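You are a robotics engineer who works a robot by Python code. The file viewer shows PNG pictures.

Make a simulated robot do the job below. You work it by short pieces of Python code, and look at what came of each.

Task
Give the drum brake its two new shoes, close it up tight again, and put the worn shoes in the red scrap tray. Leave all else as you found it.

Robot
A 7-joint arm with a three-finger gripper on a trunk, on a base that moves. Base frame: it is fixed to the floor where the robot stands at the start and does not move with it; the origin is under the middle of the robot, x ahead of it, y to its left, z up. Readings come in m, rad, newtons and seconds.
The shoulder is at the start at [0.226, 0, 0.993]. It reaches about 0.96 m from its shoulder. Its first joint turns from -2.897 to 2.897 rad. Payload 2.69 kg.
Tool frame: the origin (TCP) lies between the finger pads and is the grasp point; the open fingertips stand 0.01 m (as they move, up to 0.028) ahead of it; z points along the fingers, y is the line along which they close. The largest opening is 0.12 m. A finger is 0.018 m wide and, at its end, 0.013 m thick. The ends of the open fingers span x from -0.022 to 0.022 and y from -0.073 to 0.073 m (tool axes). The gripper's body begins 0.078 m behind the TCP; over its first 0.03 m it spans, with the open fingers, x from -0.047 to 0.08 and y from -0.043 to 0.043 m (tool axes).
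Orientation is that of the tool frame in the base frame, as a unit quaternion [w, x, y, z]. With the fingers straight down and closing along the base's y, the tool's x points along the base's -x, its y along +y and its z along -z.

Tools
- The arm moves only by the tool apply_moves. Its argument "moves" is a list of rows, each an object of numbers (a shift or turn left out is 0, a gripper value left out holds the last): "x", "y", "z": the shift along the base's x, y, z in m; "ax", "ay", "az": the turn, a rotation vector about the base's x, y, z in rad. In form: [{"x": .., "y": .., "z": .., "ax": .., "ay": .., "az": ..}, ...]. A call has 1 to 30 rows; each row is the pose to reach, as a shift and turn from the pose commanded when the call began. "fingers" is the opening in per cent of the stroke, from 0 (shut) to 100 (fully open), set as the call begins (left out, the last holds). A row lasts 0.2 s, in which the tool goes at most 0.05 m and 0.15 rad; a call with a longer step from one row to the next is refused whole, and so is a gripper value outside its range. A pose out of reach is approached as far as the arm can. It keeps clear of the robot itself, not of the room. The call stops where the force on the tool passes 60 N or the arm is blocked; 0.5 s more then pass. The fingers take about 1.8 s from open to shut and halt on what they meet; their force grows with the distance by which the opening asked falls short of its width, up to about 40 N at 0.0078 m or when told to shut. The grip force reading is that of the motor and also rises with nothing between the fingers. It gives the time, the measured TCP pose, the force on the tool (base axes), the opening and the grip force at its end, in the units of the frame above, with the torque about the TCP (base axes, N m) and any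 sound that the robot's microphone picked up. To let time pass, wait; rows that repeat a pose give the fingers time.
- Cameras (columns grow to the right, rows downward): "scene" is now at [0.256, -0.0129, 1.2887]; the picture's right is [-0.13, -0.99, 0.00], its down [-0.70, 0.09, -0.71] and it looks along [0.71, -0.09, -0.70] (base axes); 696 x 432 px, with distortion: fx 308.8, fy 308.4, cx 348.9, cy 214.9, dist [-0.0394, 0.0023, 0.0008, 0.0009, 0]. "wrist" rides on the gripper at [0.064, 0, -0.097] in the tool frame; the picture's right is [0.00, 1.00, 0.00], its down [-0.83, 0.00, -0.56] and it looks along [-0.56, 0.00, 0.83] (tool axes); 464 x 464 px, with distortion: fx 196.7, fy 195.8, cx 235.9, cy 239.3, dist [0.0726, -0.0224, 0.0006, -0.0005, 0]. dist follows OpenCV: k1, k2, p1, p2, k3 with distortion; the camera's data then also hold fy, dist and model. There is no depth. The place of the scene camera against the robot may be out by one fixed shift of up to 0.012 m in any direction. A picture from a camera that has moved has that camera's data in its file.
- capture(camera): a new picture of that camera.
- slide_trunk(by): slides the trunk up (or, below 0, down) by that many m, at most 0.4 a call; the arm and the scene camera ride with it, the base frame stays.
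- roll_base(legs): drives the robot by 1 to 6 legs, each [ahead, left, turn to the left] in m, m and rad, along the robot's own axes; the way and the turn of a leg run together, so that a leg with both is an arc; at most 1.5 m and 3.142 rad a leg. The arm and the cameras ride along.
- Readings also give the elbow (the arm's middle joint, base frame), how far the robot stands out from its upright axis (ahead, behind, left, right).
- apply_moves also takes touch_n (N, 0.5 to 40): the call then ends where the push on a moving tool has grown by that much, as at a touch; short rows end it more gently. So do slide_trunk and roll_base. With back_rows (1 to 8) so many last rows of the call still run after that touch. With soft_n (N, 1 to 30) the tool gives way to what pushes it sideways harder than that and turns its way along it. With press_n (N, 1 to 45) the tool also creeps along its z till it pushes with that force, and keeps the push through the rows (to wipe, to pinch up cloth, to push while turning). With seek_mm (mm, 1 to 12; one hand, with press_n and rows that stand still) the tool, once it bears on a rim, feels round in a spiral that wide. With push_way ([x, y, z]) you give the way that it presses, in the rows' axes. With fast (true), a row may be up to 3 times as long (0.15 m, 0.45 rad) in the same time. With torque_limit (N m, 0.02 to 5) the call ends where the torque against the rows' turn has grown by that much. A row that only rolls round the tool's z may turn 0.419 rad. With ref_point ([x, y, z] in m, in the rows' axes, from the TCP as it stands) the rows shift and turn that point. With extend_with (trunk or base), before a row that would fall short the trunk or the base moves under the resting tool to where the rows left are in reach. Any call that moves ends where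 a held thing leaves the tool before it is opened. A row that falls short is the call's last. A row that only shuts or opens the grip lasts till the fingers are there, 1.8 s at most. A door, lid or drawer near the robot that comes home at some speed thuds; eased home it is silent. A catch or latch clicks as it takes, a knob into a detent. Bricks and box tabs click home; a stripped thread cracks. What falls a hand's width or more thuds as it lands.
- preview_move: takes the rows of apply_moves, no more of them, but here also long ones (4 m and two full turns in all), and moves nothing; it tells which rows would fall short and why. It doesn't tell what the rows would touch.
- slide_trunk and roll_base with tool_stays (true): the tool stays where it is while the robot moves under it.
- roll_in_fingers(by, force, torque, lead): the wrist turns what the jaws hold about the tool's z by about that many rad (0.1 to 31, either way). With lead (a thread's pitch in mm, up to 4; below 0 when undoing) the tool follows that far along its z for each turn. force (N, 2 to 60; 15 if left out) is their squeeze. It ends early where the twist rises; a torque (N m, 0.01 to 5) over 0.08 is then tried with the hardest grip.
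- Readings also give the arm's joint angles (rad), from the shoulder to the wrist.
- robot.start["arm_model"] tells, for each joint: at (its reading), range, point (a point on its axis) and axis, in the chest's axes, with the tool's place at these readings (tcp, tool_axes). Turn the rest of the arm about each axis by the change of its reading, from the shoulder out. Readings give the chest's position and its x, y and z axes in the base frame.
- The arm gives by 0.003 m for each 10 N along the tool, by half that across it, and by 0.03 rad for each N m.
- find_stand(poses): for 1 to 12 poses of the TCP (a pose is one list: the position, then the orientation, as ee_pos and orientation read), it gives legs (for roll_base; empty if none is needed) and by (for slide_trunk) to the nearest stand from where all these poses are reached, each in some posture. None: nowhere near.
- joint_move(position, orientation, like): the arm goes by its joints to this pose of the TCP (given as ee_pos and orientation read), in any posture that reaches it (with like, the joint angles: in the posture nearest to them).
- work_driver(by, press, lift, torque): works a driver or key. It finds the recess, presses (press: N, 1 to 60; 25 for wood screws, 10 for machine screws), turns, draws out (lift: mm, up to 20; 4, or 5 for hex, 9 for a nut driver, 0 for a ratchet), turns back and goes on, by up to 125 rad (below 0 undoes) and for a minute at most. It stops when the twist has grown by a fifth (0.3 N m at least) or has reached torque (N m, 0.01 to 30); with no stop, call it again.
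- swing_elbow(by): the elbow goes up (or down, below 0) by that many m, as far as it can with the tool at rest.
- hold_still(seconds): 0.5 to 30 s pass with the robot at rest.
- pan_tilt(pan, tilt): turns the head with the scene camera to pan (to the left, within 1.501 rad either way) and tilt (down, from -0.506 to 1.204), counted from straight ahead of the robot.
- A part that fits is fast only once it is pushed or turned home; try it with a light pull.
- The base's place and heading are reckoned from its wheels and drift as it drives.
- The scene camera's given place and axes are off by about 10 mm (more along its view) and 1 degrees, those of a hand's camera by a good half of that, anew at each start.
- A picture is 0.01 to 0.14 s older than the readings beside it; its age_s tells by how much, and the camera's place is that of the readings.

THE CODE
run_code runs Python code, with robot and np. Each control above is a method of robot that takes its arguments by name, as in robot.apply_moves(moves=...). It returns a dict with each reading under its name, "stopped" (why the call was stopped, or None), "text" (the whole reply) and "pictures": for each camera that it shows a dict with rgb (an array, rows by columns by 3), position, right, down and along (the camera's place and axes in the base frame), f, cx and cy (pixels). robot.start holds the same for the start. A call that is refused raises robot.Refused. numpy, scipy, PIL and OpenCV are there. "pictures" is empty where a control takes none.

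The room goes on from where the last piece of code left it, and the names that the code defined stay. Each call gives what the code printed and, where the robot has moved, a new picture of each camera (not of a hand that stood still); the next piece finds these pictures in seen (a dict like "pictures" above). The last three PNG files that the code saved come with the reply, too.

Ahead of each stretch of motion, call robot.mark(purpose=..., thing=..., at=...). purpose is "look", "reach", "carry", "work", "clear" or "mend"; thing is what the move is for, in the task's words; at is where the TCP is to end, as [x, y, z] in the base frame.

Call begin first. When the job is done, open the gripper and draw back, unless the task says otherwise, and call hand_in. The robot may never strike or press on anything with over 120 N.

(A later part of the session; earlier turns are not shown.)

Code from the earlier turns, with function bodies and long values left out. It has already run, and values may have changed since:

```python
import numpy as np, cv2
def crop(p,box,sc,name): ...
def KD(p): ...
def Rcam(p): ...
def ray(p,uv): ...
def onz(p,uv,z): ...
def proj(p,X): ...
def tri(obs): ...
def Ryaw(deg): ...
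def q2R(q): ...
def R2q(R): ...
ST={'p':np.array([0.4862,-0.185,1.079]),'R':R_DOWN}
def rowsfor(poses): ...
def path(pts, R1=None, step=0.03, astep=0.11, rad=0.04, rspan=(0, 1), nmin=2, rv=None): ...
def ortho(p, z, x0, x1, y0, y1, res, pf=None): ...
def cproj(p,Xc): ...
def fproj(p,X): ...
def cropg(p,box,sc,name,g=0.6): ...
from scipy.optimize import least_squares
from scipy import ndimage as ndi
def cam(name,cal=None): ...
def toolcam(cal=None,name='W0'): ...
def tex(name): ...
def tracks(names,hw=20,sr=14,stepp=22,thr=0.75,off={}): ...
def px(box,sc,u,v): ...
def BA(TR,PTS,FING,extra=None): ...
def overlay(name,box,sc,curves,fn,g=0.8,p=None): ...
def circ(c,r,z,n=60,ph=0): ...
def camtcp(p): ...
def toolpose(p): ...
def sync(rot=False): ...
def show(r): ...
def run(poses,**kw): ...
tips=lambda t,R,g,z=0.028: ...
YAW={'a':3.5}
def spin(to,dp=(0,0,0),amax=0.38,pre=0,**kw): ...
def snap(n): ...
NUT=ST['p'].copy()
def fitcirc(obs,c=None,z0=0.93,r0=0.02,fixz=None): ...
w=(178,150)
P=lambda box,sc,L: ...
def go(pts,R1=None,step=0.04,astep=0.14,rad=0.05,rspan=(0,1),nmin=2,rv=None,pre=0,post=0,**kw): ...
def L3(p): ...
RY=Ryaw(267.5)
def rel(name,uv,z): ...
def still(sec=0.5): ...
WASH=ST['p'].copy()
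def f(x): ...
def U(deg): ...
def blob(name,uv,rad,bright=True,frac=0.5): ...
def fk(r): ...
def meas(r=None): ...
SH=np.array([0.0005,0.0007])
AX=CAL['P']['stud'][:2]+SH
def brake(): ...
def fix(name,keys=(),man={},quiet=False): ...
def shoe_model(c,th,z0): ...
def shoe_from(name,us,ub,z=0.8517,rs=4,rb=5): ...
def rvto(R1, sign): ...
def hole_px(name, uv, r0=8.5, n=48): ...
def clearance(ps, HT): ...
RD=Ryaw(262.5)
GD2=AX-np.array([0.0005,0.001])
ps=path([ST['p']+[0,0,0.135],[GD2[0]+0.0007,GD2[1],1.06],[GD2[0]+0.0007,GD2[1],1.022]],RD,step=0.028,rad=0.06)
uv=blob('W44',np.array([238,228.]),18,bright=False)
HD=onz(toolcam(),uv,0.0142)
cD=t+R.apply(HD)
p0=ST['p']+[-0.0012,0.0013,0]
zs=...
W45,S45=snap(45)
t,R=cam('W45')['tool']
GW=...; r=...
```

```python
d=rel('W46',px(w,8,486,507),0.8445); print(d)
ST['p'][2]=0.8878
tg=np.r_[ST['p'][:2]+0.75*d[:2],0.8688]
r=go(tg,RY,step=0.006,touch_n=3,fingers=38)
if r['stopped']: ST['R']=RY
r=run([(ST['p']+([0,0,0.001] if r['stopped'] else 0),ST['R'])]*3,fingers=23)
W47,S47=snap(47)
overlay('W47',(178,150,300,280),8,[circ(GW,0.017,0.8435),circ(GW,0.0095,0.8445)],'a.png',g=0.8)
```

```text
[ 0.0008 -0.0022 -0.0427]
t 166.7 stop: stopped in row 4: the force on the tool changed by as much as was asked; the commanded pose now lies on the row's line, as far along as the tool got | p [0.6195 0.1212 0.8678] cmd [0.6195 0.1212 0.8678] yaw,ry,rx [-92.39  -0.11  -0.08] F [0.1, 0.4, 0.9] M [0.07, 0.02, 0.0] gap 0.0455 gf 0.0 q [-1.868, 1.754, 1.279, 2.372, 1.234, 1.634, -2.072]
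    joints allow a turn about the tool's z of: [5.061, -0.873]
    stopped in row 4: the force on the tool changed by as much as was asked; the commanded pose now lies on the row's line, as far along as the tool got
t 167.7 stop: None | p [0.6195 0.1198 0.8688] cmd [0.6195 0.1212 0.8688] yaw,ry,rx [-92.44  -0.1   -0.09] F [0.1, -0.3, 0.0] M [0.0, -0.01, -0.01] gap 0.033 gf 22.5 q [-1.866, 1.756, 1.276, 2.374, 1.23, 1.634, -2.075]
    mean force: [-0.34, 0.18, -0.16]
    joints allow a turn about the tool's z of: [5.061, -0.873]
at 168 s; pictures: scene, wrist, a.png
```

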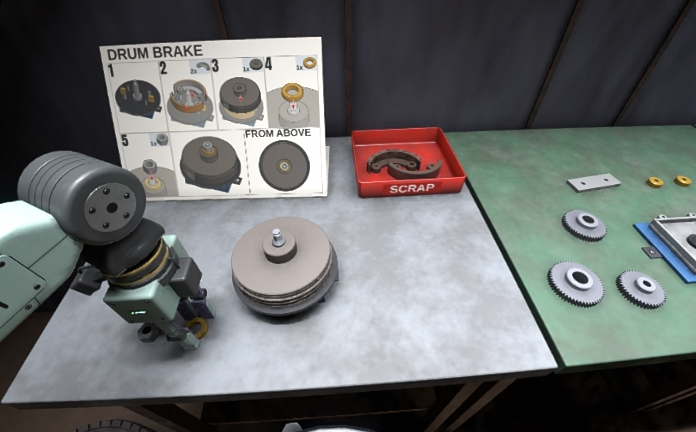

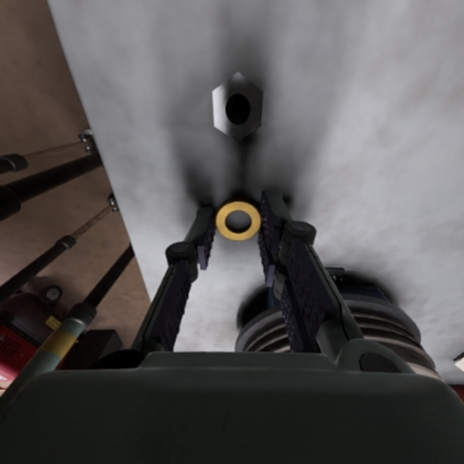

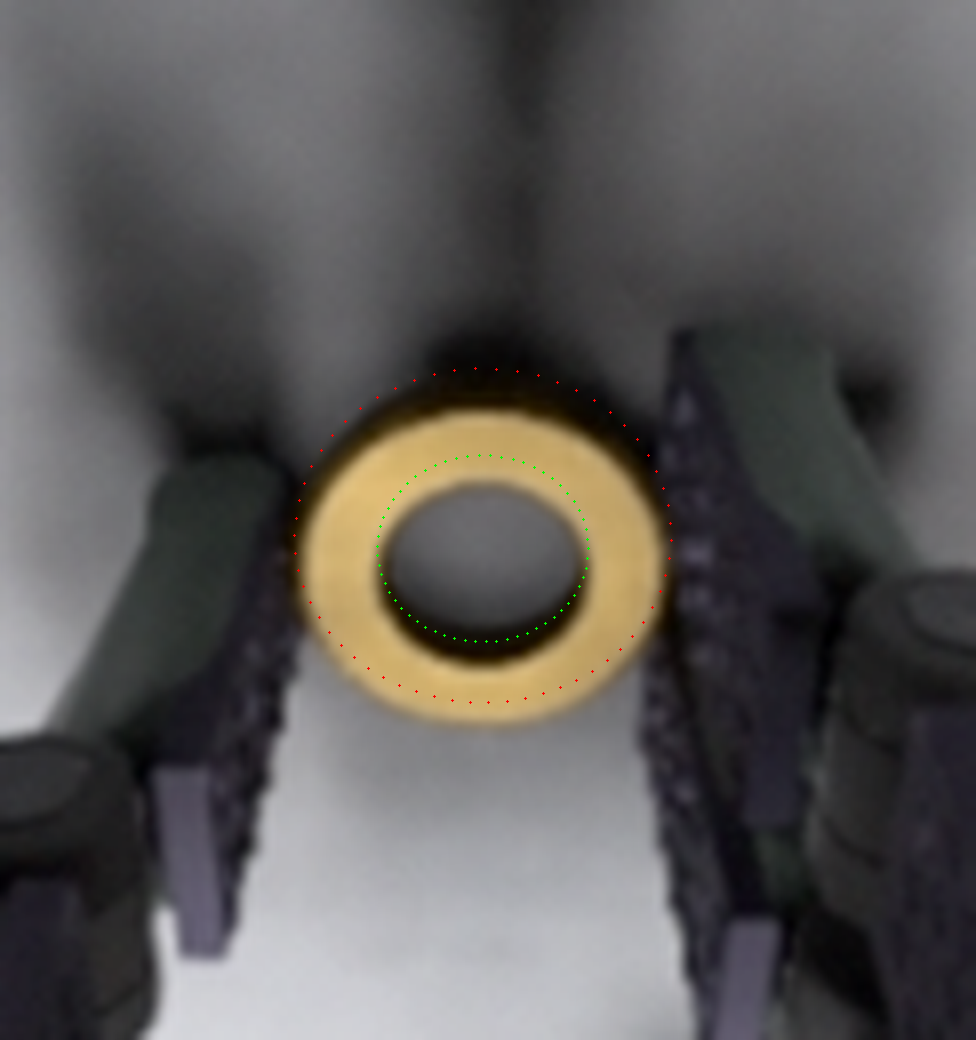

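```python
HW=onz(toolcam(),px(w,8,485,577),0.0238); print(HW, onz(toolcam(),px(w,8,483,597),0.0232))
G=AX-RY.apply(HW)[:2]; ST['p'][1]-=0.0006
robot.mark(purpose='carry',thing='washer of the drum brake',at=L3([G[0],G[1],0.960]))
r=go([ST['p']+[0,0,0.115],[G[0],G[1],1.022],[G[0],G[1],0.99]],RY,step=0.032,rad=0.05,post=1)
W48,S48=snap(48)
overlay('W48',(178,150,300,280),8,[circ(AX,0.0235,0.928),circ(AX,0.005,0.9514),circ(AX,0.0235,0.909)],'a.png',g=0.7)
```

```text
[0.0003 0.0007 0.0238] [-0.0015  0.0005  0.0232]
t 170.6 stop: None | p [ 0.6947 -0.0142  0.9893] cmd [ 0.6936 -0.0147  0.99  ] yaw,ry,rx [-92.39  -0.07  -0.1 ] F [0.4, -0.6, -0.6] M [-0.01, 0.04, 0.0] gap 0.033 gf 23.1 q [-1.386, 1.962, 1.07, 2.145, 0.965, 1.735, -2.442]
    joints allow a turn about the tool's z of: [5.585, -0.175]
at 171 s; pictures: scene, wrist, a.png
```

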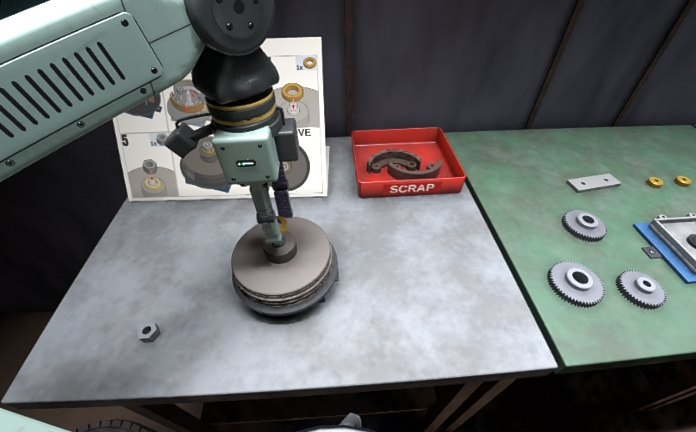

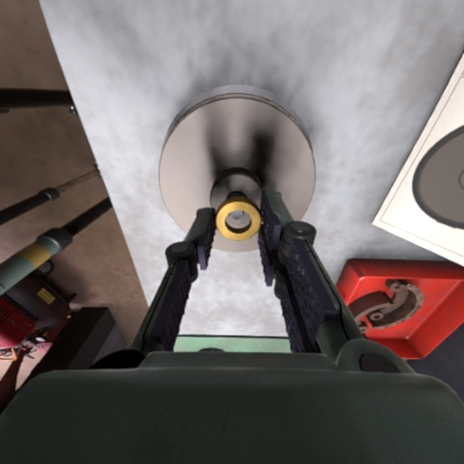

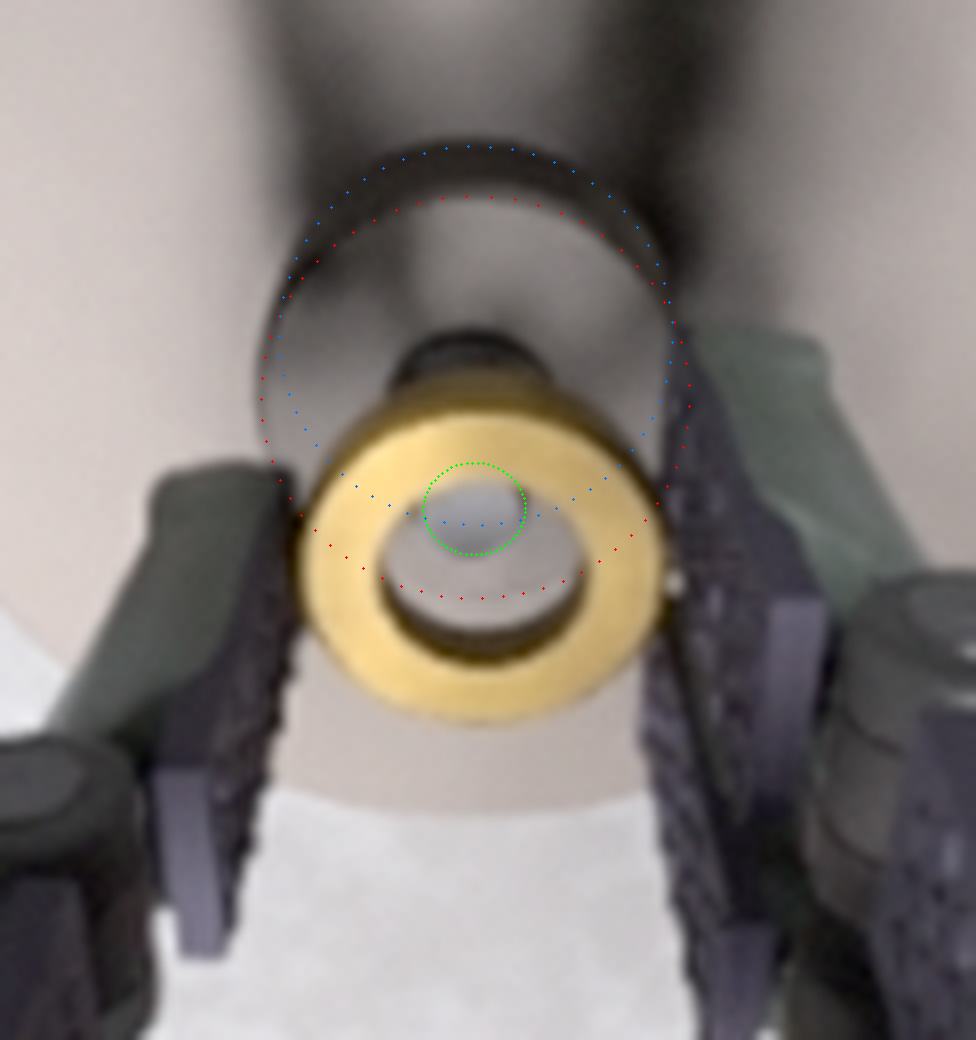

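```python
p0=ST['p']+[-0.001,-0.0004,0]
r=run([(np.r_[p0[:2],z],RY) for z in [0.987,0.982,0.977,0.972,0.968,0.965,0.9625,0.960,0.958,0.956]],touch_n=6)
W49,S49=snap(49)
cropg(W49,(178,150,300,280),8,'a.png',g=0.6)
```

```text
t 173.2 stop: stopped in row 10: the force on the tool changed by as much as was asked; the commanded pose now lies on the row's line, as far along as the tool got | p [ 0.6937 -0.0153  0.9603] cmd [ 0.6937 -0.0153  0.9603] yaw,ry,rx [-92.38  -0.14  -0.09] F [-1.0, 0.0, 0.9] M [0.07, -0.01, -0.02] gap 0.033 gf 23.1 q [-1.393, 1.937, 1.122, 2.201, 1.012, 1.684, -2.456]
    joints allow a turn about the tool's z of: [5.585, -0.175]
    stopped in row 10: the force on the tool changed by as much as was asked; the commanded pose now lies on the row's line, as far along as the tool got
at 173 s; pictures: scene, wrist, a.png
```

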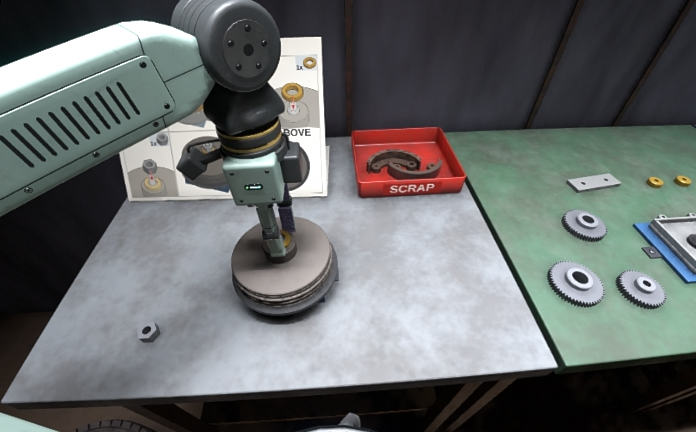

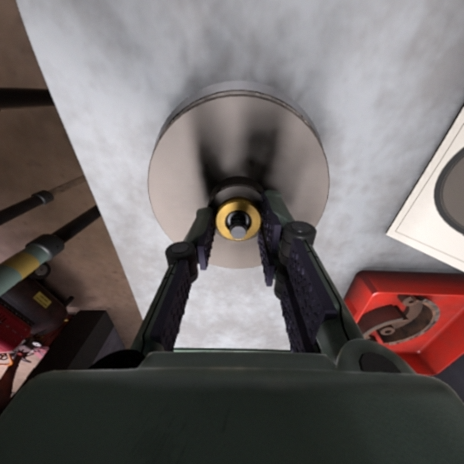

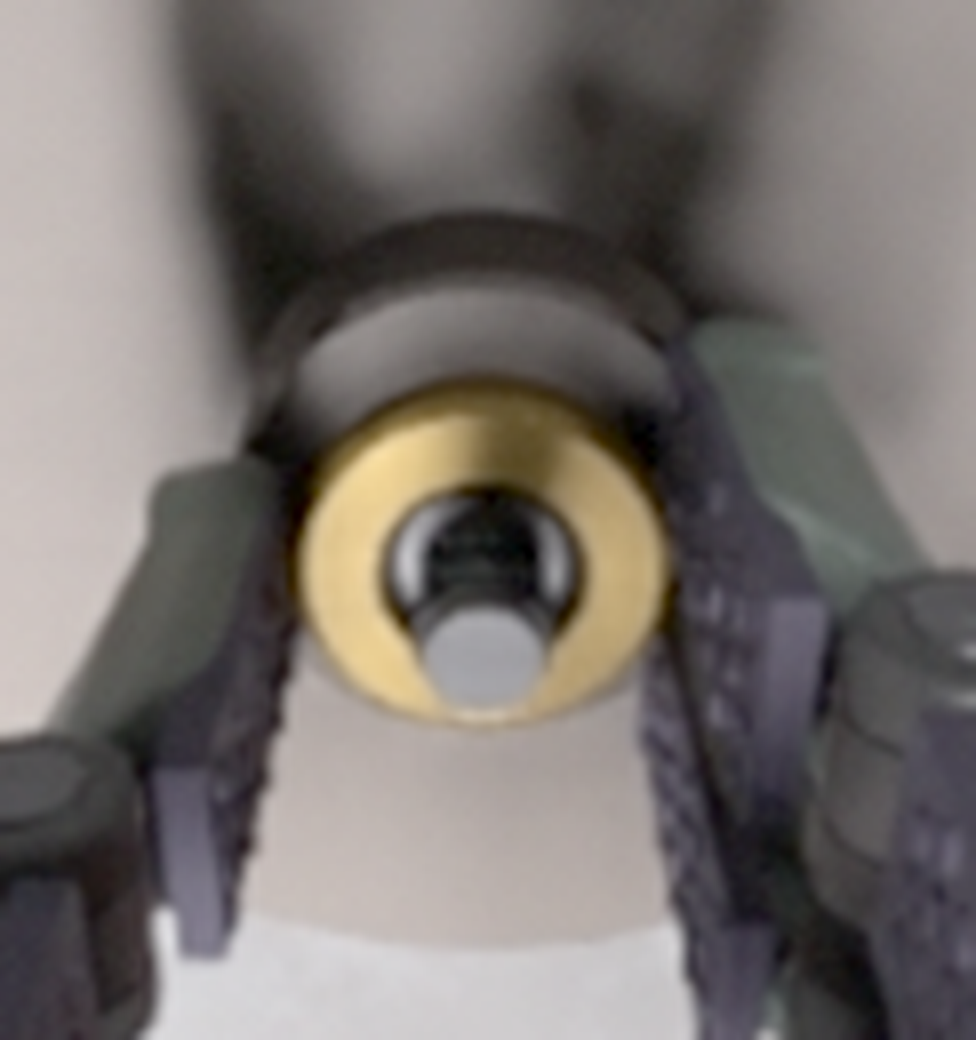

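```python
uv=blob('W46',np.array([238,113.]),19,bright=False); q=onz(cam('W46'),uv,0.850); print(uv,q,NUT[:2]+SH)
robot.mark(purpose='clear',thing='washer of the drum brake',at=L3(ST['p']))
r=run([(ST['p'].copy(),ST['R'])],fingers=36); ST['R']=RY
GNUT=NUT[:2]+SH+[0,0.0003]
robot.mark(purpose='reach',thing='nut of the drum brake',at=L3([GNUT[0],GNUT[1],0.869]))
r=go([ST['p']+[0,0,0.055],[GNUT[0],GNUT[1],0.975],[GNUT[0],GNUT[1],0.89]],RY,step=0.038,rad=0.035,post=1)
W50,S50=snap(50)
overlay('W50',(178,150,300,280),8,[circ(GNUT,0.0141,0.850,6,-2.5)],'a.png',g=0.8)
cropg(S50,(250,215,310,275),16,'b.png',g=0.9)
```

```text
[238.0162 113.9188] [0.6229 0.1872 0.85  ] [0.6204 0.1849]
t 173.8 stop: None | p [ 0.6944 -0.0163  0.9606] cmd [ 0.6937 -0.0153  0.9603] yaw,ry,rx [-92.42  -0.15  -0.01] F [0.2, 0.4, 0.5] M [-0.01, -0.02, 0.0] gap 0.0431 gf 0.1 q [-1.388, 1.939, 1.124, 2.199, 1.012, 1.684, -2.457]
    mean force: [-0.02, 0.4, 0.14]
    joints allow a turn about the tool's z of: [5.585, -0.175]
t 176.6 stop: None | p [0.6205 0.1842 0.8907] cmd [0.6204 0.1852 0.89  ] yaw,ry,rx [-92.48  -0.09  -0.1 ] F [-0.3, 0.6, -0.8] M [0.0, 0.0, 0.0] gap 0.0431 gf 0.1 q [-1.934, 1.772, 1.272, 2.222, 1.227, 1.677, -1.864]
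    joints allow a turn about the tool's z of: [4.887, -1.047]
at 177 s; pictures: scene, wrist, a.png, b.png
```

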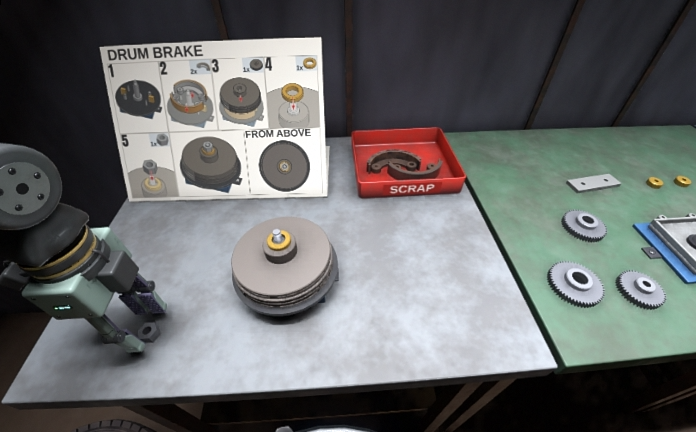

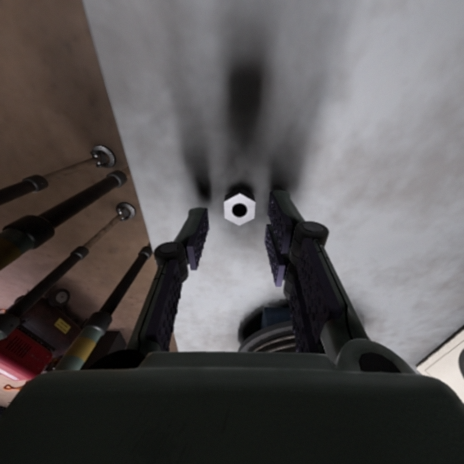

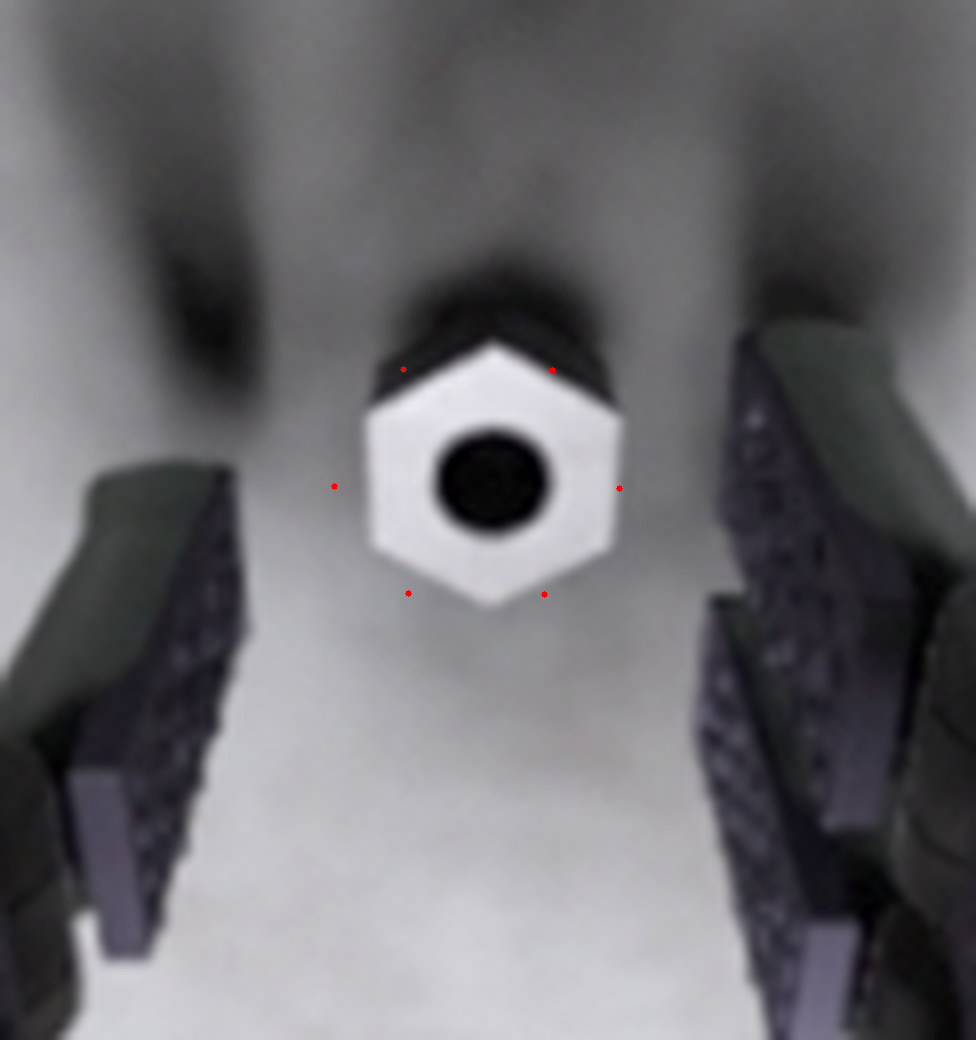

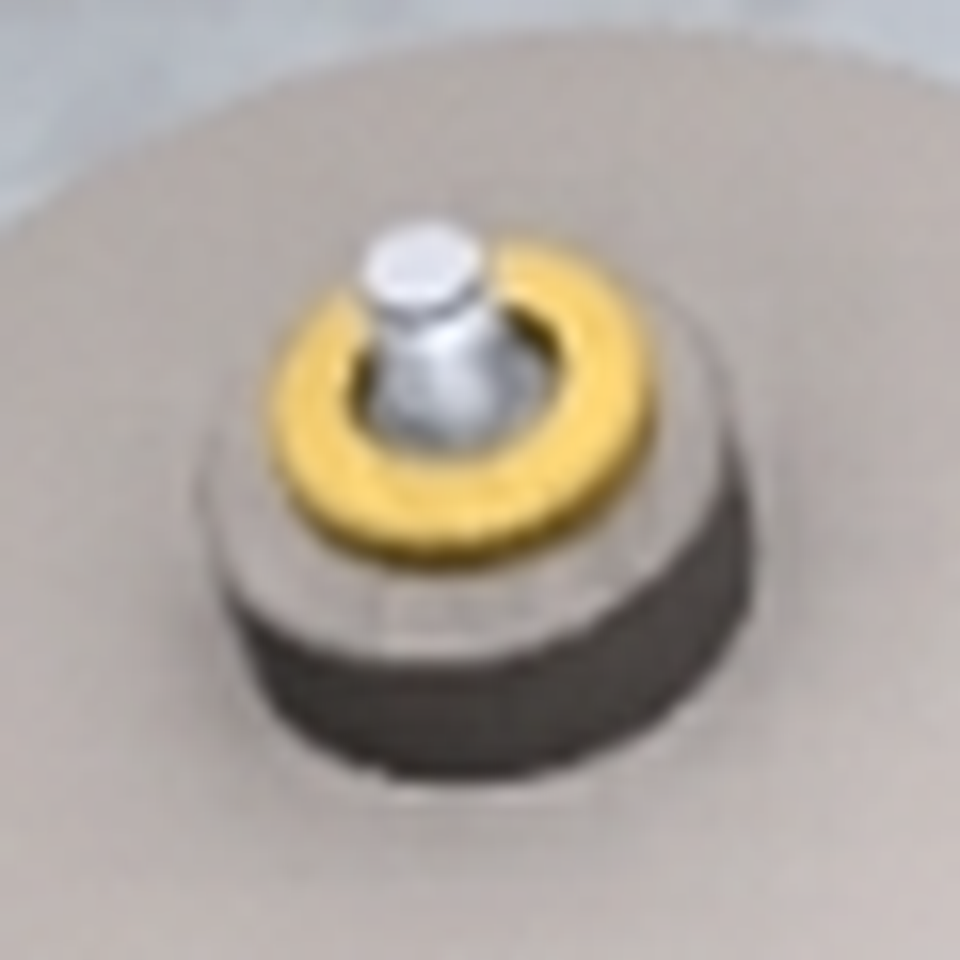

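```python
uv=blob('W50',px(w,8,493,482),12,bright=False); d=rel('W50',uv+[0,0.15],0.8505); print(d)
tg=np.r_[ST['p'][:2]+0.8*d[:2],0.8696]
r=go(tg,RY,step=0.006,touch_n=3,fingers=31)
if r['stopped']: ST['R']=RY
r=run([(ST['p']+([0,0,0.0015] if r['stopped'] else 0),ST['R'])]*2,fingers=15)
W51,S51=snap(51)
cropg(W51,(178,150,300,280),8,'a.png',g=0.7)
for n,z in(('W10',0.0175),('W51',meas()[0][2]-0.8505)):
    uv=blob(n,px(w,8,477,610),13,bright=False); print(n,uv,onz(toolcam(),uv+[0,0.2],z))
```

```text
[ 0.0015  0.0017 -0.0401]
t 178.0 stop: None | p [0.6221 0.1857 0.8706] cmd [0.6216 0.1865 0.8696] yaw,ry,rx [-92.42  -0.08  -0.09] F [1.0, 0.4, 0.3] M [0.01, 0.02, 0.01] gap 0.0372 gf 0.0 q [-1.932, 1.751, 1.319, 2.236, 1.272, 1.651, -1.868]
    joints allow a turn about the tool's z of: [4.887, -1.047]
t 179.4 stop: None | p [0.622  0.1857 0.8707] cmd [0.6216 0.1865 0.8696] yaw,ry,rx [-92.42  -0.07  -0.07] F [0.2, 0.1, -0.1] M [0.0, -0.04, -0.03] gap 0.0239 gf 23.2 q [-1.932, 1.752, 1.319, 2.236, 1.272, 1.651, -1.868]
    mean force: [-0.03, 0.06, 0.23]
    joints allow a turn about the tool's z of: [4.887, -1.047]
W10 [237.0721 226.3632] [-0.0002 -0.0001  0.0175]
W51 [237.1228 223.9409] [ 0.0002 -0.0001  0.0202]
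at 179 s; pictures: scene, wrist, a.png
```

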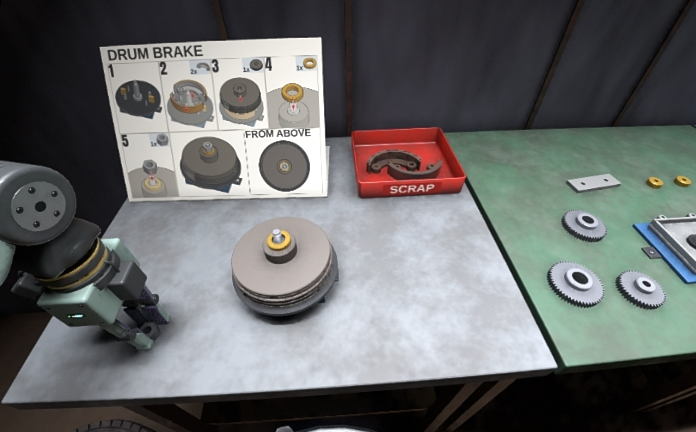

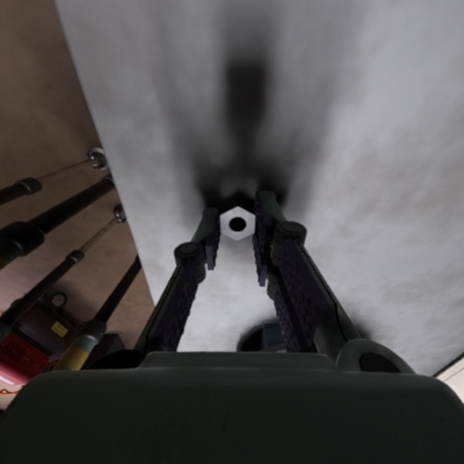

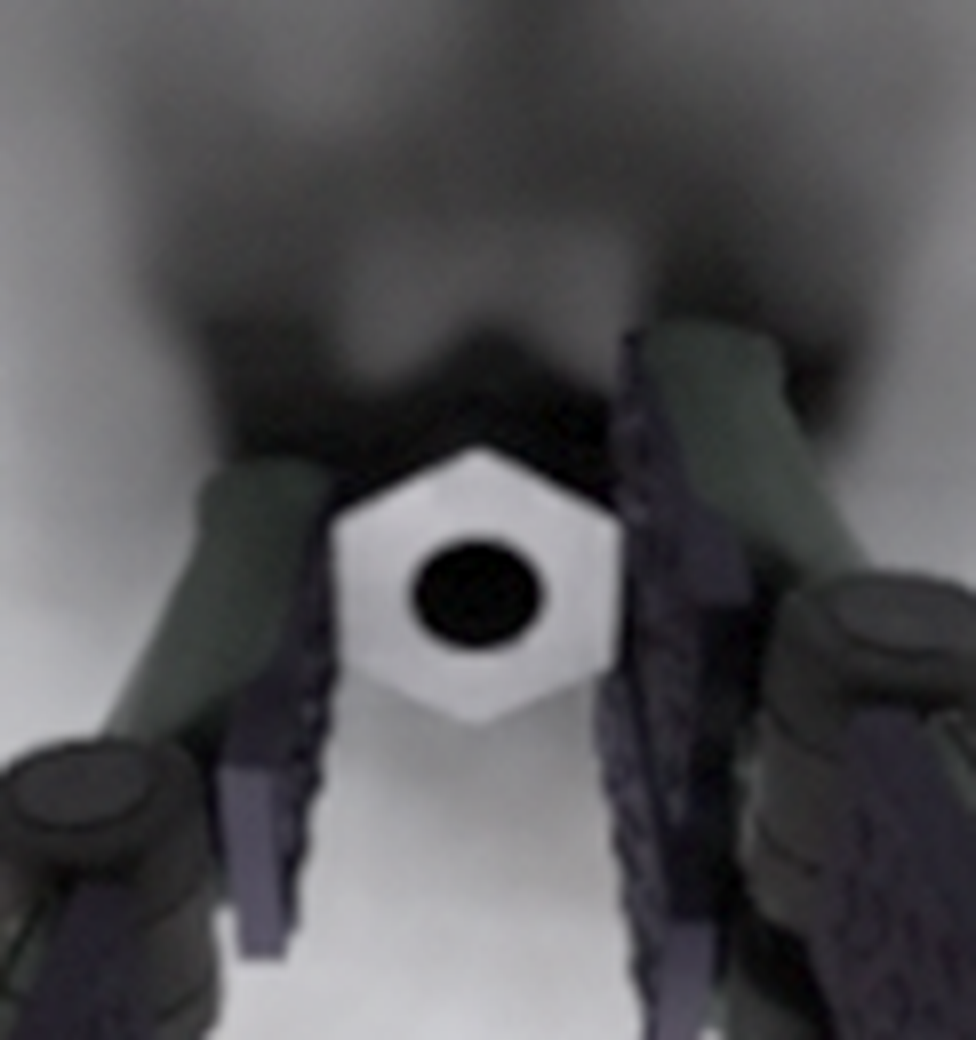

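```python
ST['p']=ST['p']+[0.0004,-0.0006,0.001]
G=AX+[-0.0002,-0.0007]
robot.mark(purpose='carry',thing='nut of the drum brake',at=L3([G[0],G[1],0.976]))
r=go([ST['p']+[0,0,0.11],[G[0],G[1],1.025],[G[0],G[1],0.991]],RY,step=0.034,rad=0.05,post=1)
W52,S52=snap(52)
cv=[circ(AX,0.0235,0.928),circ(AX,0.017,0.9345),circ(AX,0.0095,0.936),circ(AX,0.005,0.9514)]
overlay('W52',(178,150,300,280),8,cv,'a.png',g=0.7)
def washer_fit(name):
    c=cam(name); im=c['rgb'].astype(np.float32); g=im[...,0]-im[...,2]; E=[];I=[]
    for a in np.radians(np.arange(20,156,5)):
        rr=np.arange(0.005,0.022,0.0001); X=np.c_[AX[0]+rr*np.cos(a),AX[1]+rr*np.sin(a),np.full(len(rr),0.9355)]; uv=fproj(c,X)
        v=ndi.map_coordinates(g,[uv[:,1],uv[:,0]],order=1); k=np.nonzero(v>0.5*v.max())[0]; E.append(X[k[-1],:2]); I.append(X[k[0],:2])
    E=np.array(E);I=np.array(I)
    so=least_squares(lambda x:np.r_[np.linalg.norm(E-x[:2],axis=1)-0.0168,np.linalg.norm(I-x[:2],axis=1)-0.0095]*1000,AX,x_scale=0.001,loss='soft_l1',f_scale=0.3)
    return so.x,so.x-c['tool'][0][:2],c['tool'][0]
for n in('W9','W52'): print(n,washer_fit(n))
```

```text
t 182.4 stop: None | p [ 0.6923 -0.0142  0.9897] cmd [ 0.6941 -0.0151  0.991 ] yaw,ry,rx [-92.36  -0.01  -0.11] F [0.0, -0.7, -0.1] M [-0.01, -0.01, -0.01] gap 0.0239 gf 24.0 q [-1.395, 1.969, 1.068, 2.15, 0.958, 1.73, -2.44]
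    joints allow a turn about the tool's z of: [5.585, 0.0]
W9 (array([ 0.694 , -0.0161]), array([-0.0001, -0.001 ]), array([ 0.6941, -0.015 ,  0.992 ]))
W52 (array([ 0.6941, -0.0142]), array([0.0019, 0.0001]), array([ 0.6922, -0.0143,  0.9896]))
at 182 s; pictures: scene, wrist, a.png
```

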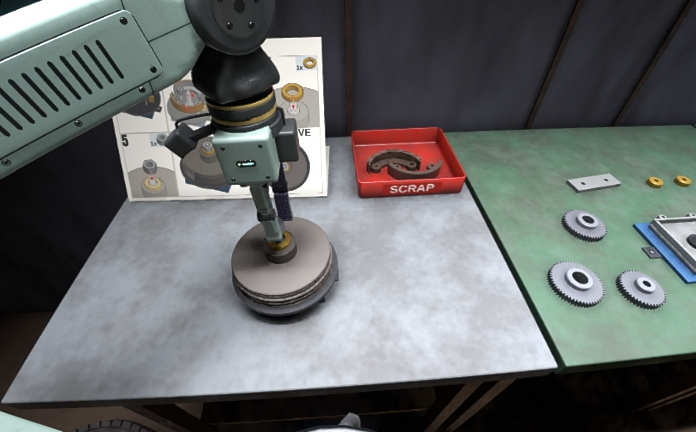

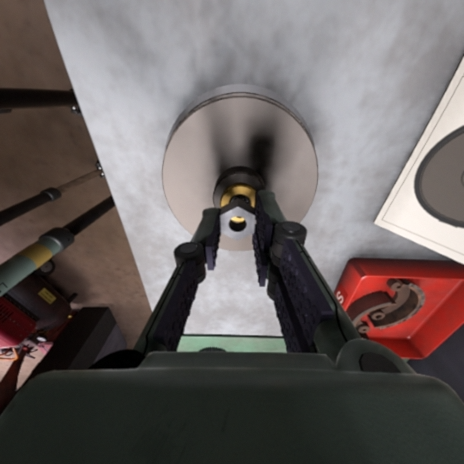

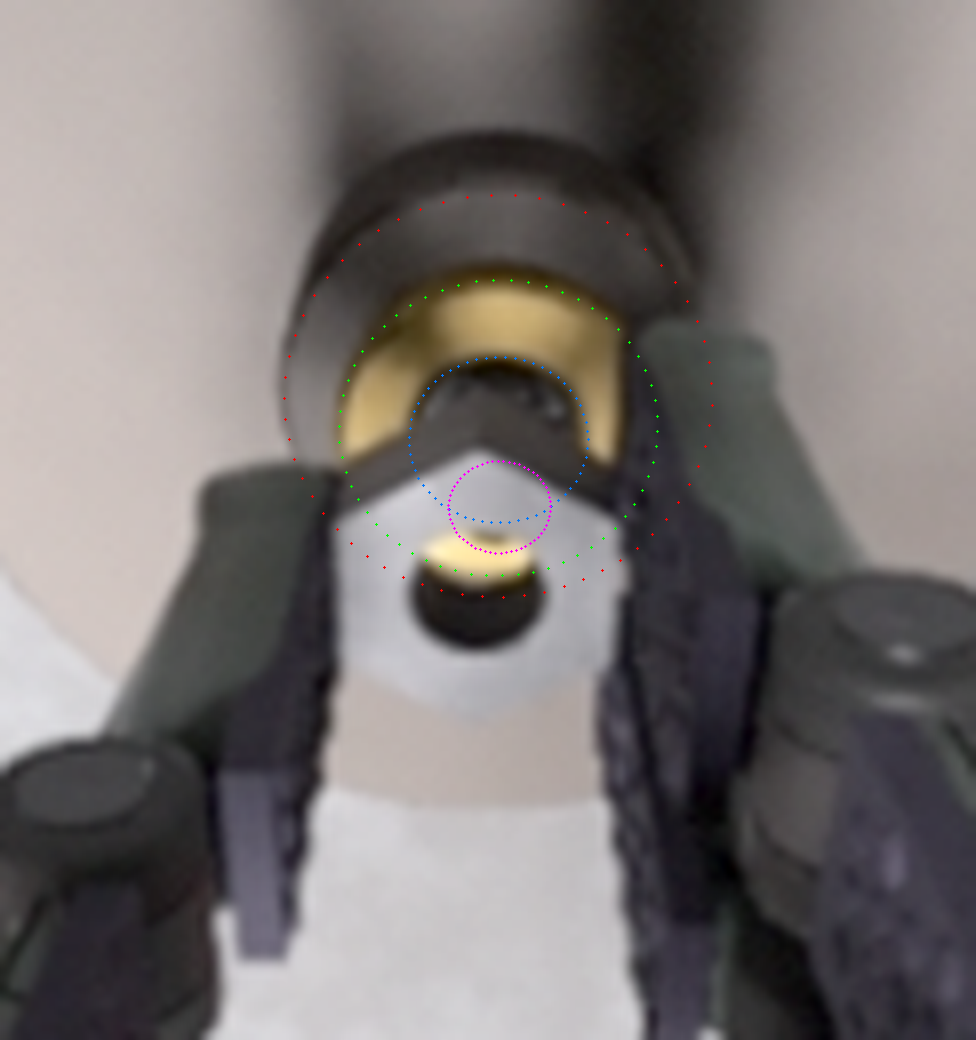

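```python
p0=ST['p']+[0.0017,0.0002,0]
r=run([(np.r_[p0[:2],z],RY) for z in [0.990,0.9885,0.987,0.9855,0.984,0.982,0.980,0.978,0.976,0.974,0.972,0.970]],touch_n=6)
W53,S53=snap(53)
overlay('W53',(178,150,300,280),8,cv,'a.png',g=0.7)
```

```text
t 184.9 stop: stopped in row 10: the force on the tool changed by as much as was asked; the commanded pose now lies on the row's line, as far along as the tool got | p [ 0.694  -0.0154  0.9766] cmd [ 0.694  -0.0154  0.9766] yaw,ry,rx [-92.45   0.14  -0.02] F [-3.6, -0.2, -0.5] M [0.03, 0.03, 0.0] gap 0.0239 gf 23.2 q [-1.389, 1.96, 1.098, 2.168, 0.979, 1.707, -2.443]
    joints allow a turn about the tool's z of: [5.585, -0.175]
    stopped in row 10: the force on the tool changed by as much as was asked; the commanded pose now lies on the row's line, as far along as the tool got
at 185 s; pictures: scene, wrist, a.png
```

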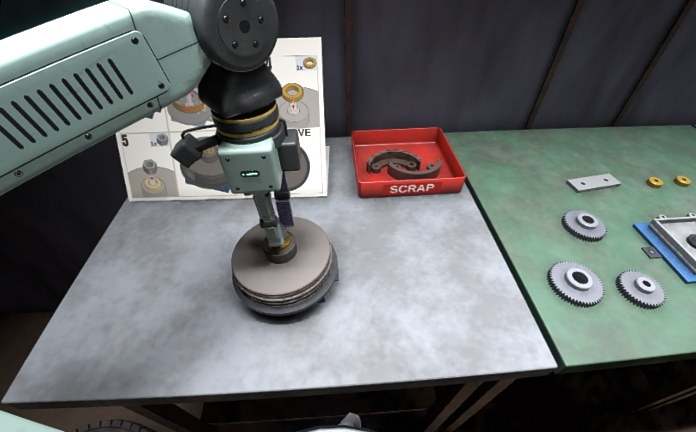

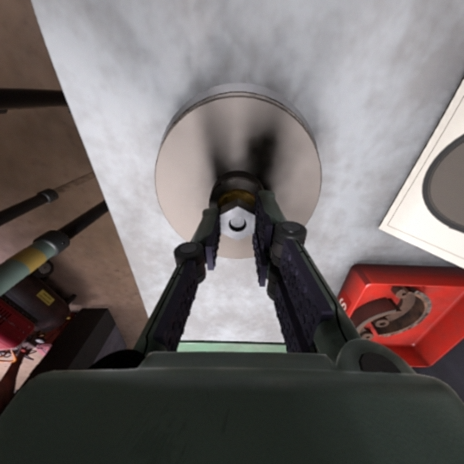

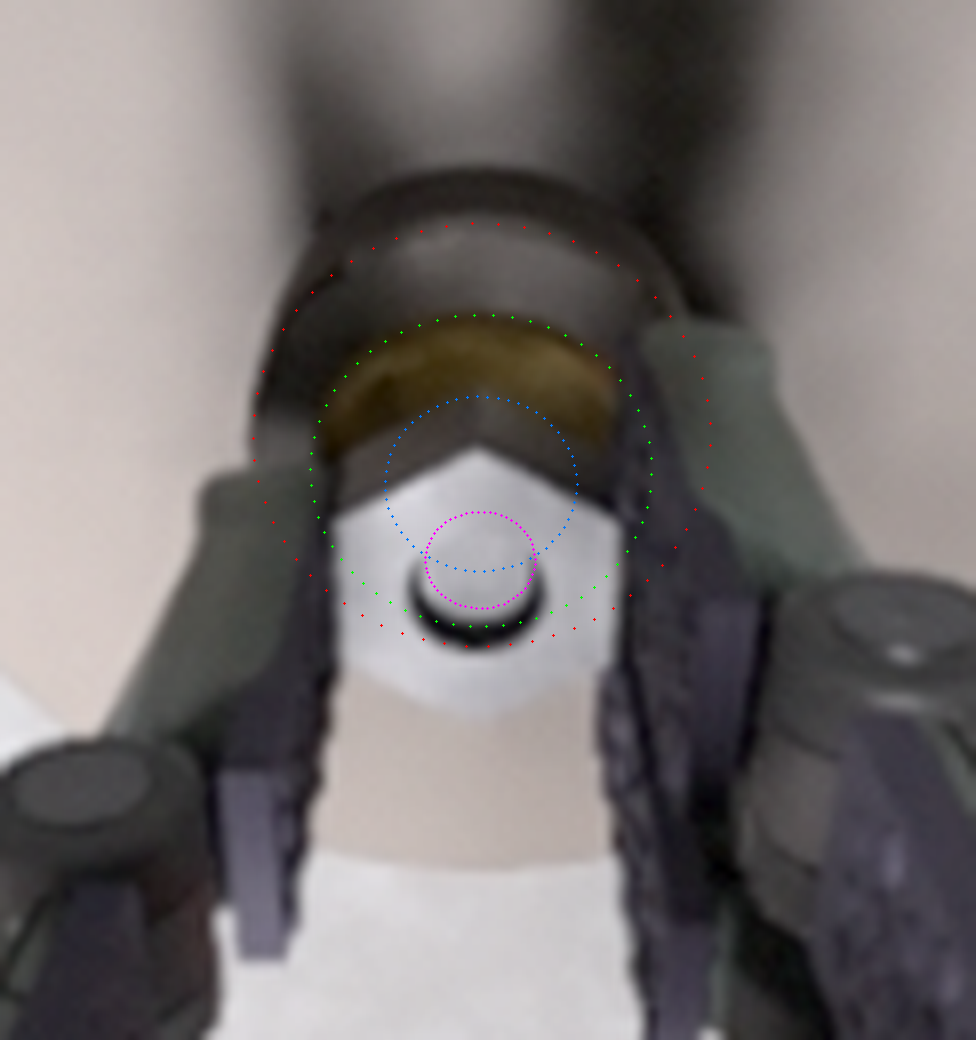

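```python
YAW['a']=267.5; ST['R']=RY; TURN={'deg':0}
robot.mark(purpose='work',thing='nut of the drum brake',at=L3([AX[0],AX[1],0.971]))
r=spin(-32.5,(-0.0005,0,-0.0026),amax=0.33,torque_limit=0.4); TURN['deg']+=267.5-YAW['a']
W54,S54=snap(54)
overlay('W54',(178,150,300,280),8,cv,'a.png',g=0.6);cropg(S54,(250,205,310,265),16,'b.png',g=0.7)
```

```text
t 189.3 stop: None | p [ 0.6947 -0.0139  0.9752] cmd [ 0.6935 -0.0154  0.974 ] yaw,ry,rx [-32.72  -0.16   0.17] F [0.1, 3.4, 1.0] M [-0.02, 0.04, 0.02] gap 0.0239 gf 23.7 q [-1.319, 1.831, 1.049, 2.175, 1.051, 1.826, 2.719]
    joints allow a turn about the tool's z of: [0.349, -0.698]
at 189 s; pictures: scene, wrist, a.png, b.png
```

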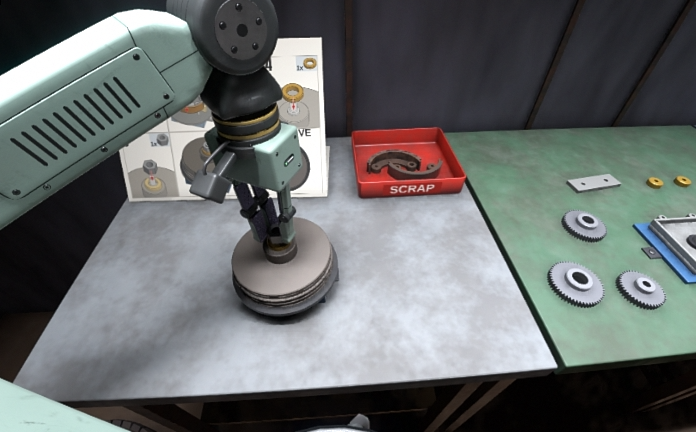

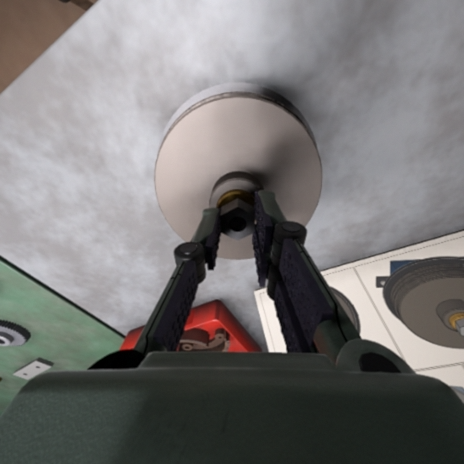

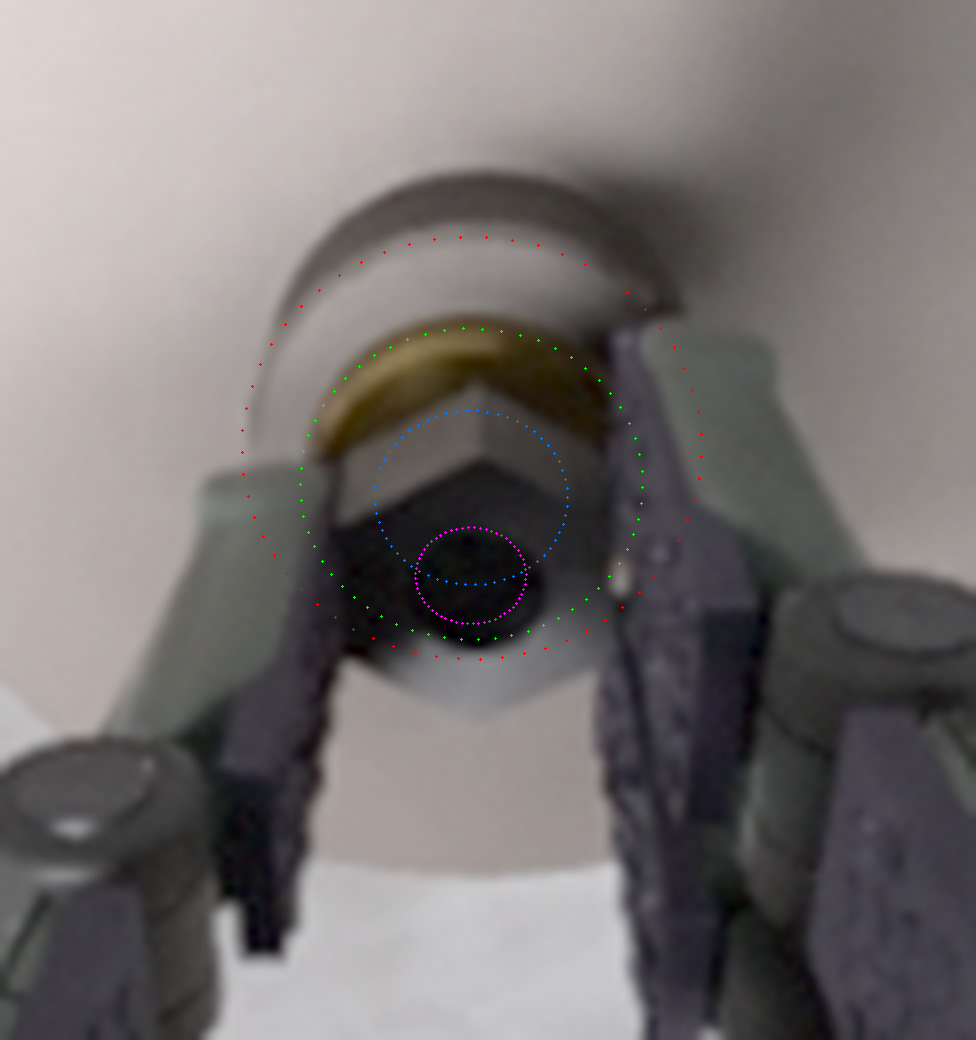

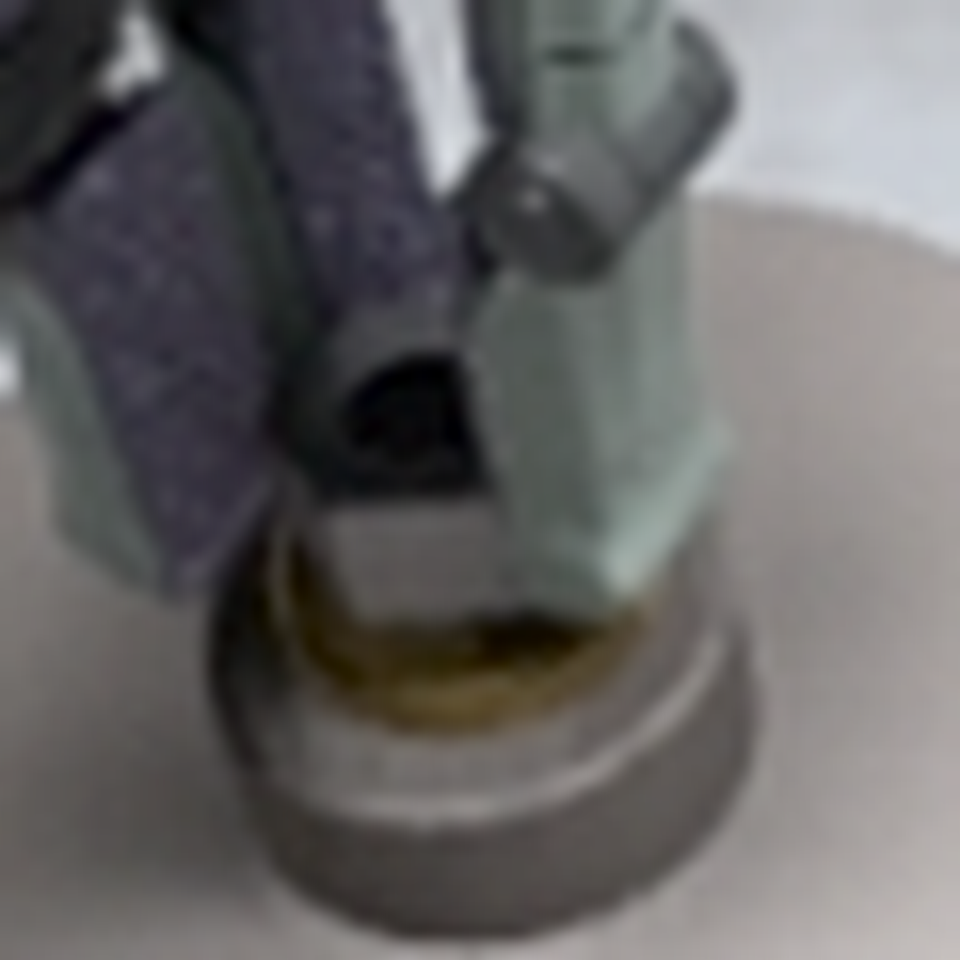

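```python
for tot in(300,240,180,120):
    n=int(np.ceil(np.radians(tot)/0.35))
    print(tot,robot.preview_move(moves=[dict(az=float(np.radians(tot)*k/n)) for k in range(1,n+1)])['text'])
print(r['text'])
```

```text
300 every row is in reach
240 every row is in reach
180 every row is in reach
120 every row is in reach
time: 189.3
ee_pos: [0.6944, -0.0142, 0.9764]
orientation: [0.001, 0.282, 0.959, 0.001]
contact_force: [0.1, 3.4, 1.0]
moment: [-0.02, 0.04, 0.02]
finger_gap: 0.0239
gripper_force: 23.7
joint angles: [-1.319, 1.831, 1.049, 2.175, 1.051, 1.826, 2.719]
elbow: [0.4807, 0.2549, 1.1058]
joints allow a turn about the tool's z of: [0.349, -0.698]
trunk travel left (down, up): [-0.57, 0.043]
robot x, y, heading: [0.1377, -0.0691, 0.002]
stands out: [0.605, 0.306, 0.394, 0.306]
chest position: [0.2662, -0.0701, 0.9941]
chest axes: [[1.0, 0.0002, 0.0001], [-0.0002, 1.0, -0.0002], [-0.0001, 0.0002, 1.0]]
head pan, tilt: [-0.129, 0.778]
at 189 s; pictures: scene, wrist
```

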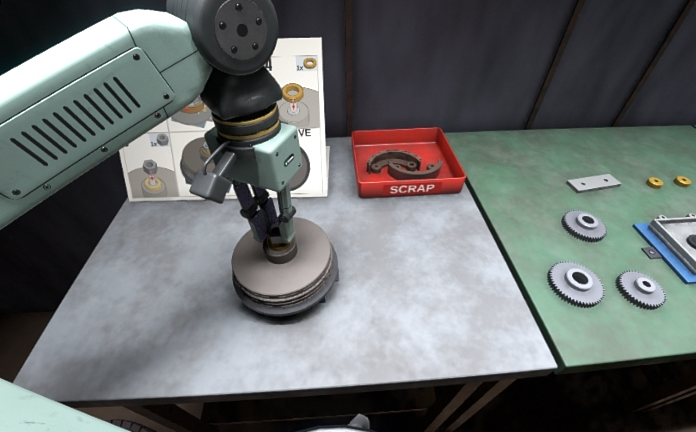

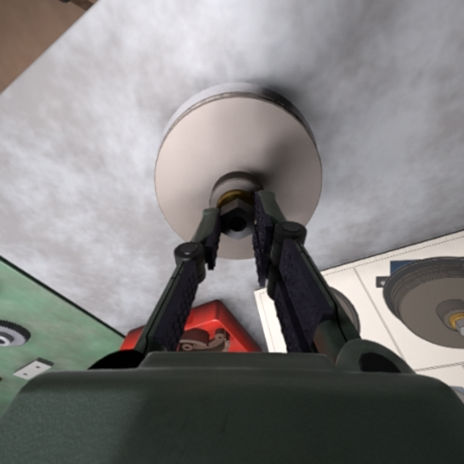

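```python
for i in range(3):
    r=spin(267.5,(0,0.0003 if i==0 else 0,0.0002),pre=1,fingers=31)
    if r['stopped']: break
    r=spin(-32.5,(0,0,-0.0017),amax=0.36 if i<2 else 0.26,pre=1,fingers=16,torque_limit=0.25); TURN['deg']+=267.5-YAW['a']
    if r['stopped'] or abs(r['moment'][2])>0.15: break
print(TURN,YAW)
W55,S55=snap(55)
cropg(W55,(178,150,300,280),8,'a.png',g=0.5);cropg(S55,(250,205,310,265),16,'b.png',g=0.6)
```

```text
t 193.6 stop: None | p [ 0.6955 -0.0136  0.9738] cmd [ 0.6935 -0.0151  0.9742] yaw,ry,rx [-92.18  -0.17   0.09] F [-0.5, 1.1, 0.6] M [-0.02, 0.04, -0.02] gap 0.0373 gf 0.0 q [-1.414, 1.995, 1.115, 2.173, 0.97, 1.667, -2.423]
    joints allow a turn about the tool's z of: [5.585, 0.0]
t 198.3 stop: None | p [ 0.6938 -0.0137  0.9721] cmd [ 0.6935 -0.0151  0.9725] yaw,ry,rx [-32.73   0.15   0.15] F [-1.5, 0.1, -0.2] M [0.03, 0.02, 0.04] gap 0.024 gf 23.8 q [-1.312, 1.813, 1.045, 2.176, 1.056, 1.841, 2.712]
    joints allow a turn about the tool's z of: [0.349, -0.873]
t 202.6 stop: None | p [ 0.6947 -0.0147  0.973 ] cmd [ 0.6935 -0.0151  0.9727] yaw,ry,rx [-92.43  -0.22   0.08] F [-0.2, -0.9, 0.3] M [0.02, -0.05, 0.01] gap 0.0381 gf 0.1 q [-1.403, 1.974, 1.11, 2.178, 0.981, 1.682, -2.433]
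    joints allow a turn about the tool's z of: [5.585, 0.0]
t 207.4 stop: None | p [ 0.6942 -0.0139  0.9715] cmd [ 0.6935 -0.0151  0.971 ] yaw,ry,rx [-32.85   0.07  -0.12] F [-3.8, 1.2, 0.5] M [-0.02, -0.05, 0.03] gap 0.0239 gf 19.3 q [-1.3, 1.789, 1.038, 2.178, 1.068, 1.859, 2.704]
    joints allow a turn about the tool's z of: [0.349, -0.873]
t 212.0 stop: None | p [ 0.6943 -0.0147  0.9723] cmd [ 0.6935 -0.0151  0.9712] yaw,ry,rx [-92.26  -0.08   0.01] F [0.4, 0.0, 0.5] M [-0.03, 0.04, -0.01] gap 0.0377 gf 0.1 q [-1.41, 1.986, 1.115, 2.178, 0.974, 1.67, -2.428]
    joints allow a turn about the tool's z of: [5.585, 0.0]
t 218.0 stop: None | p [ 0.6937 -0.0135  0.9709] cmd [ 0.6935 -0.0151  0.9695] yaw,ry,rx [-32.77   0.25   0.26] F [-3.0, 1.1, 4.1] M [0.09, 0.03, -0.01] gap 0.0239 gf 23.5 q [-1.307, 1.805, 1.047, 2.178, 1.063, 1.848, 2.709]
    joints allow a turn about the tool's z of: [0.349, -0.873]
{'deg': 1200.0} {'a': -32.5}
at 218 s; pictures: scene, wrist, a.png, b.png
```

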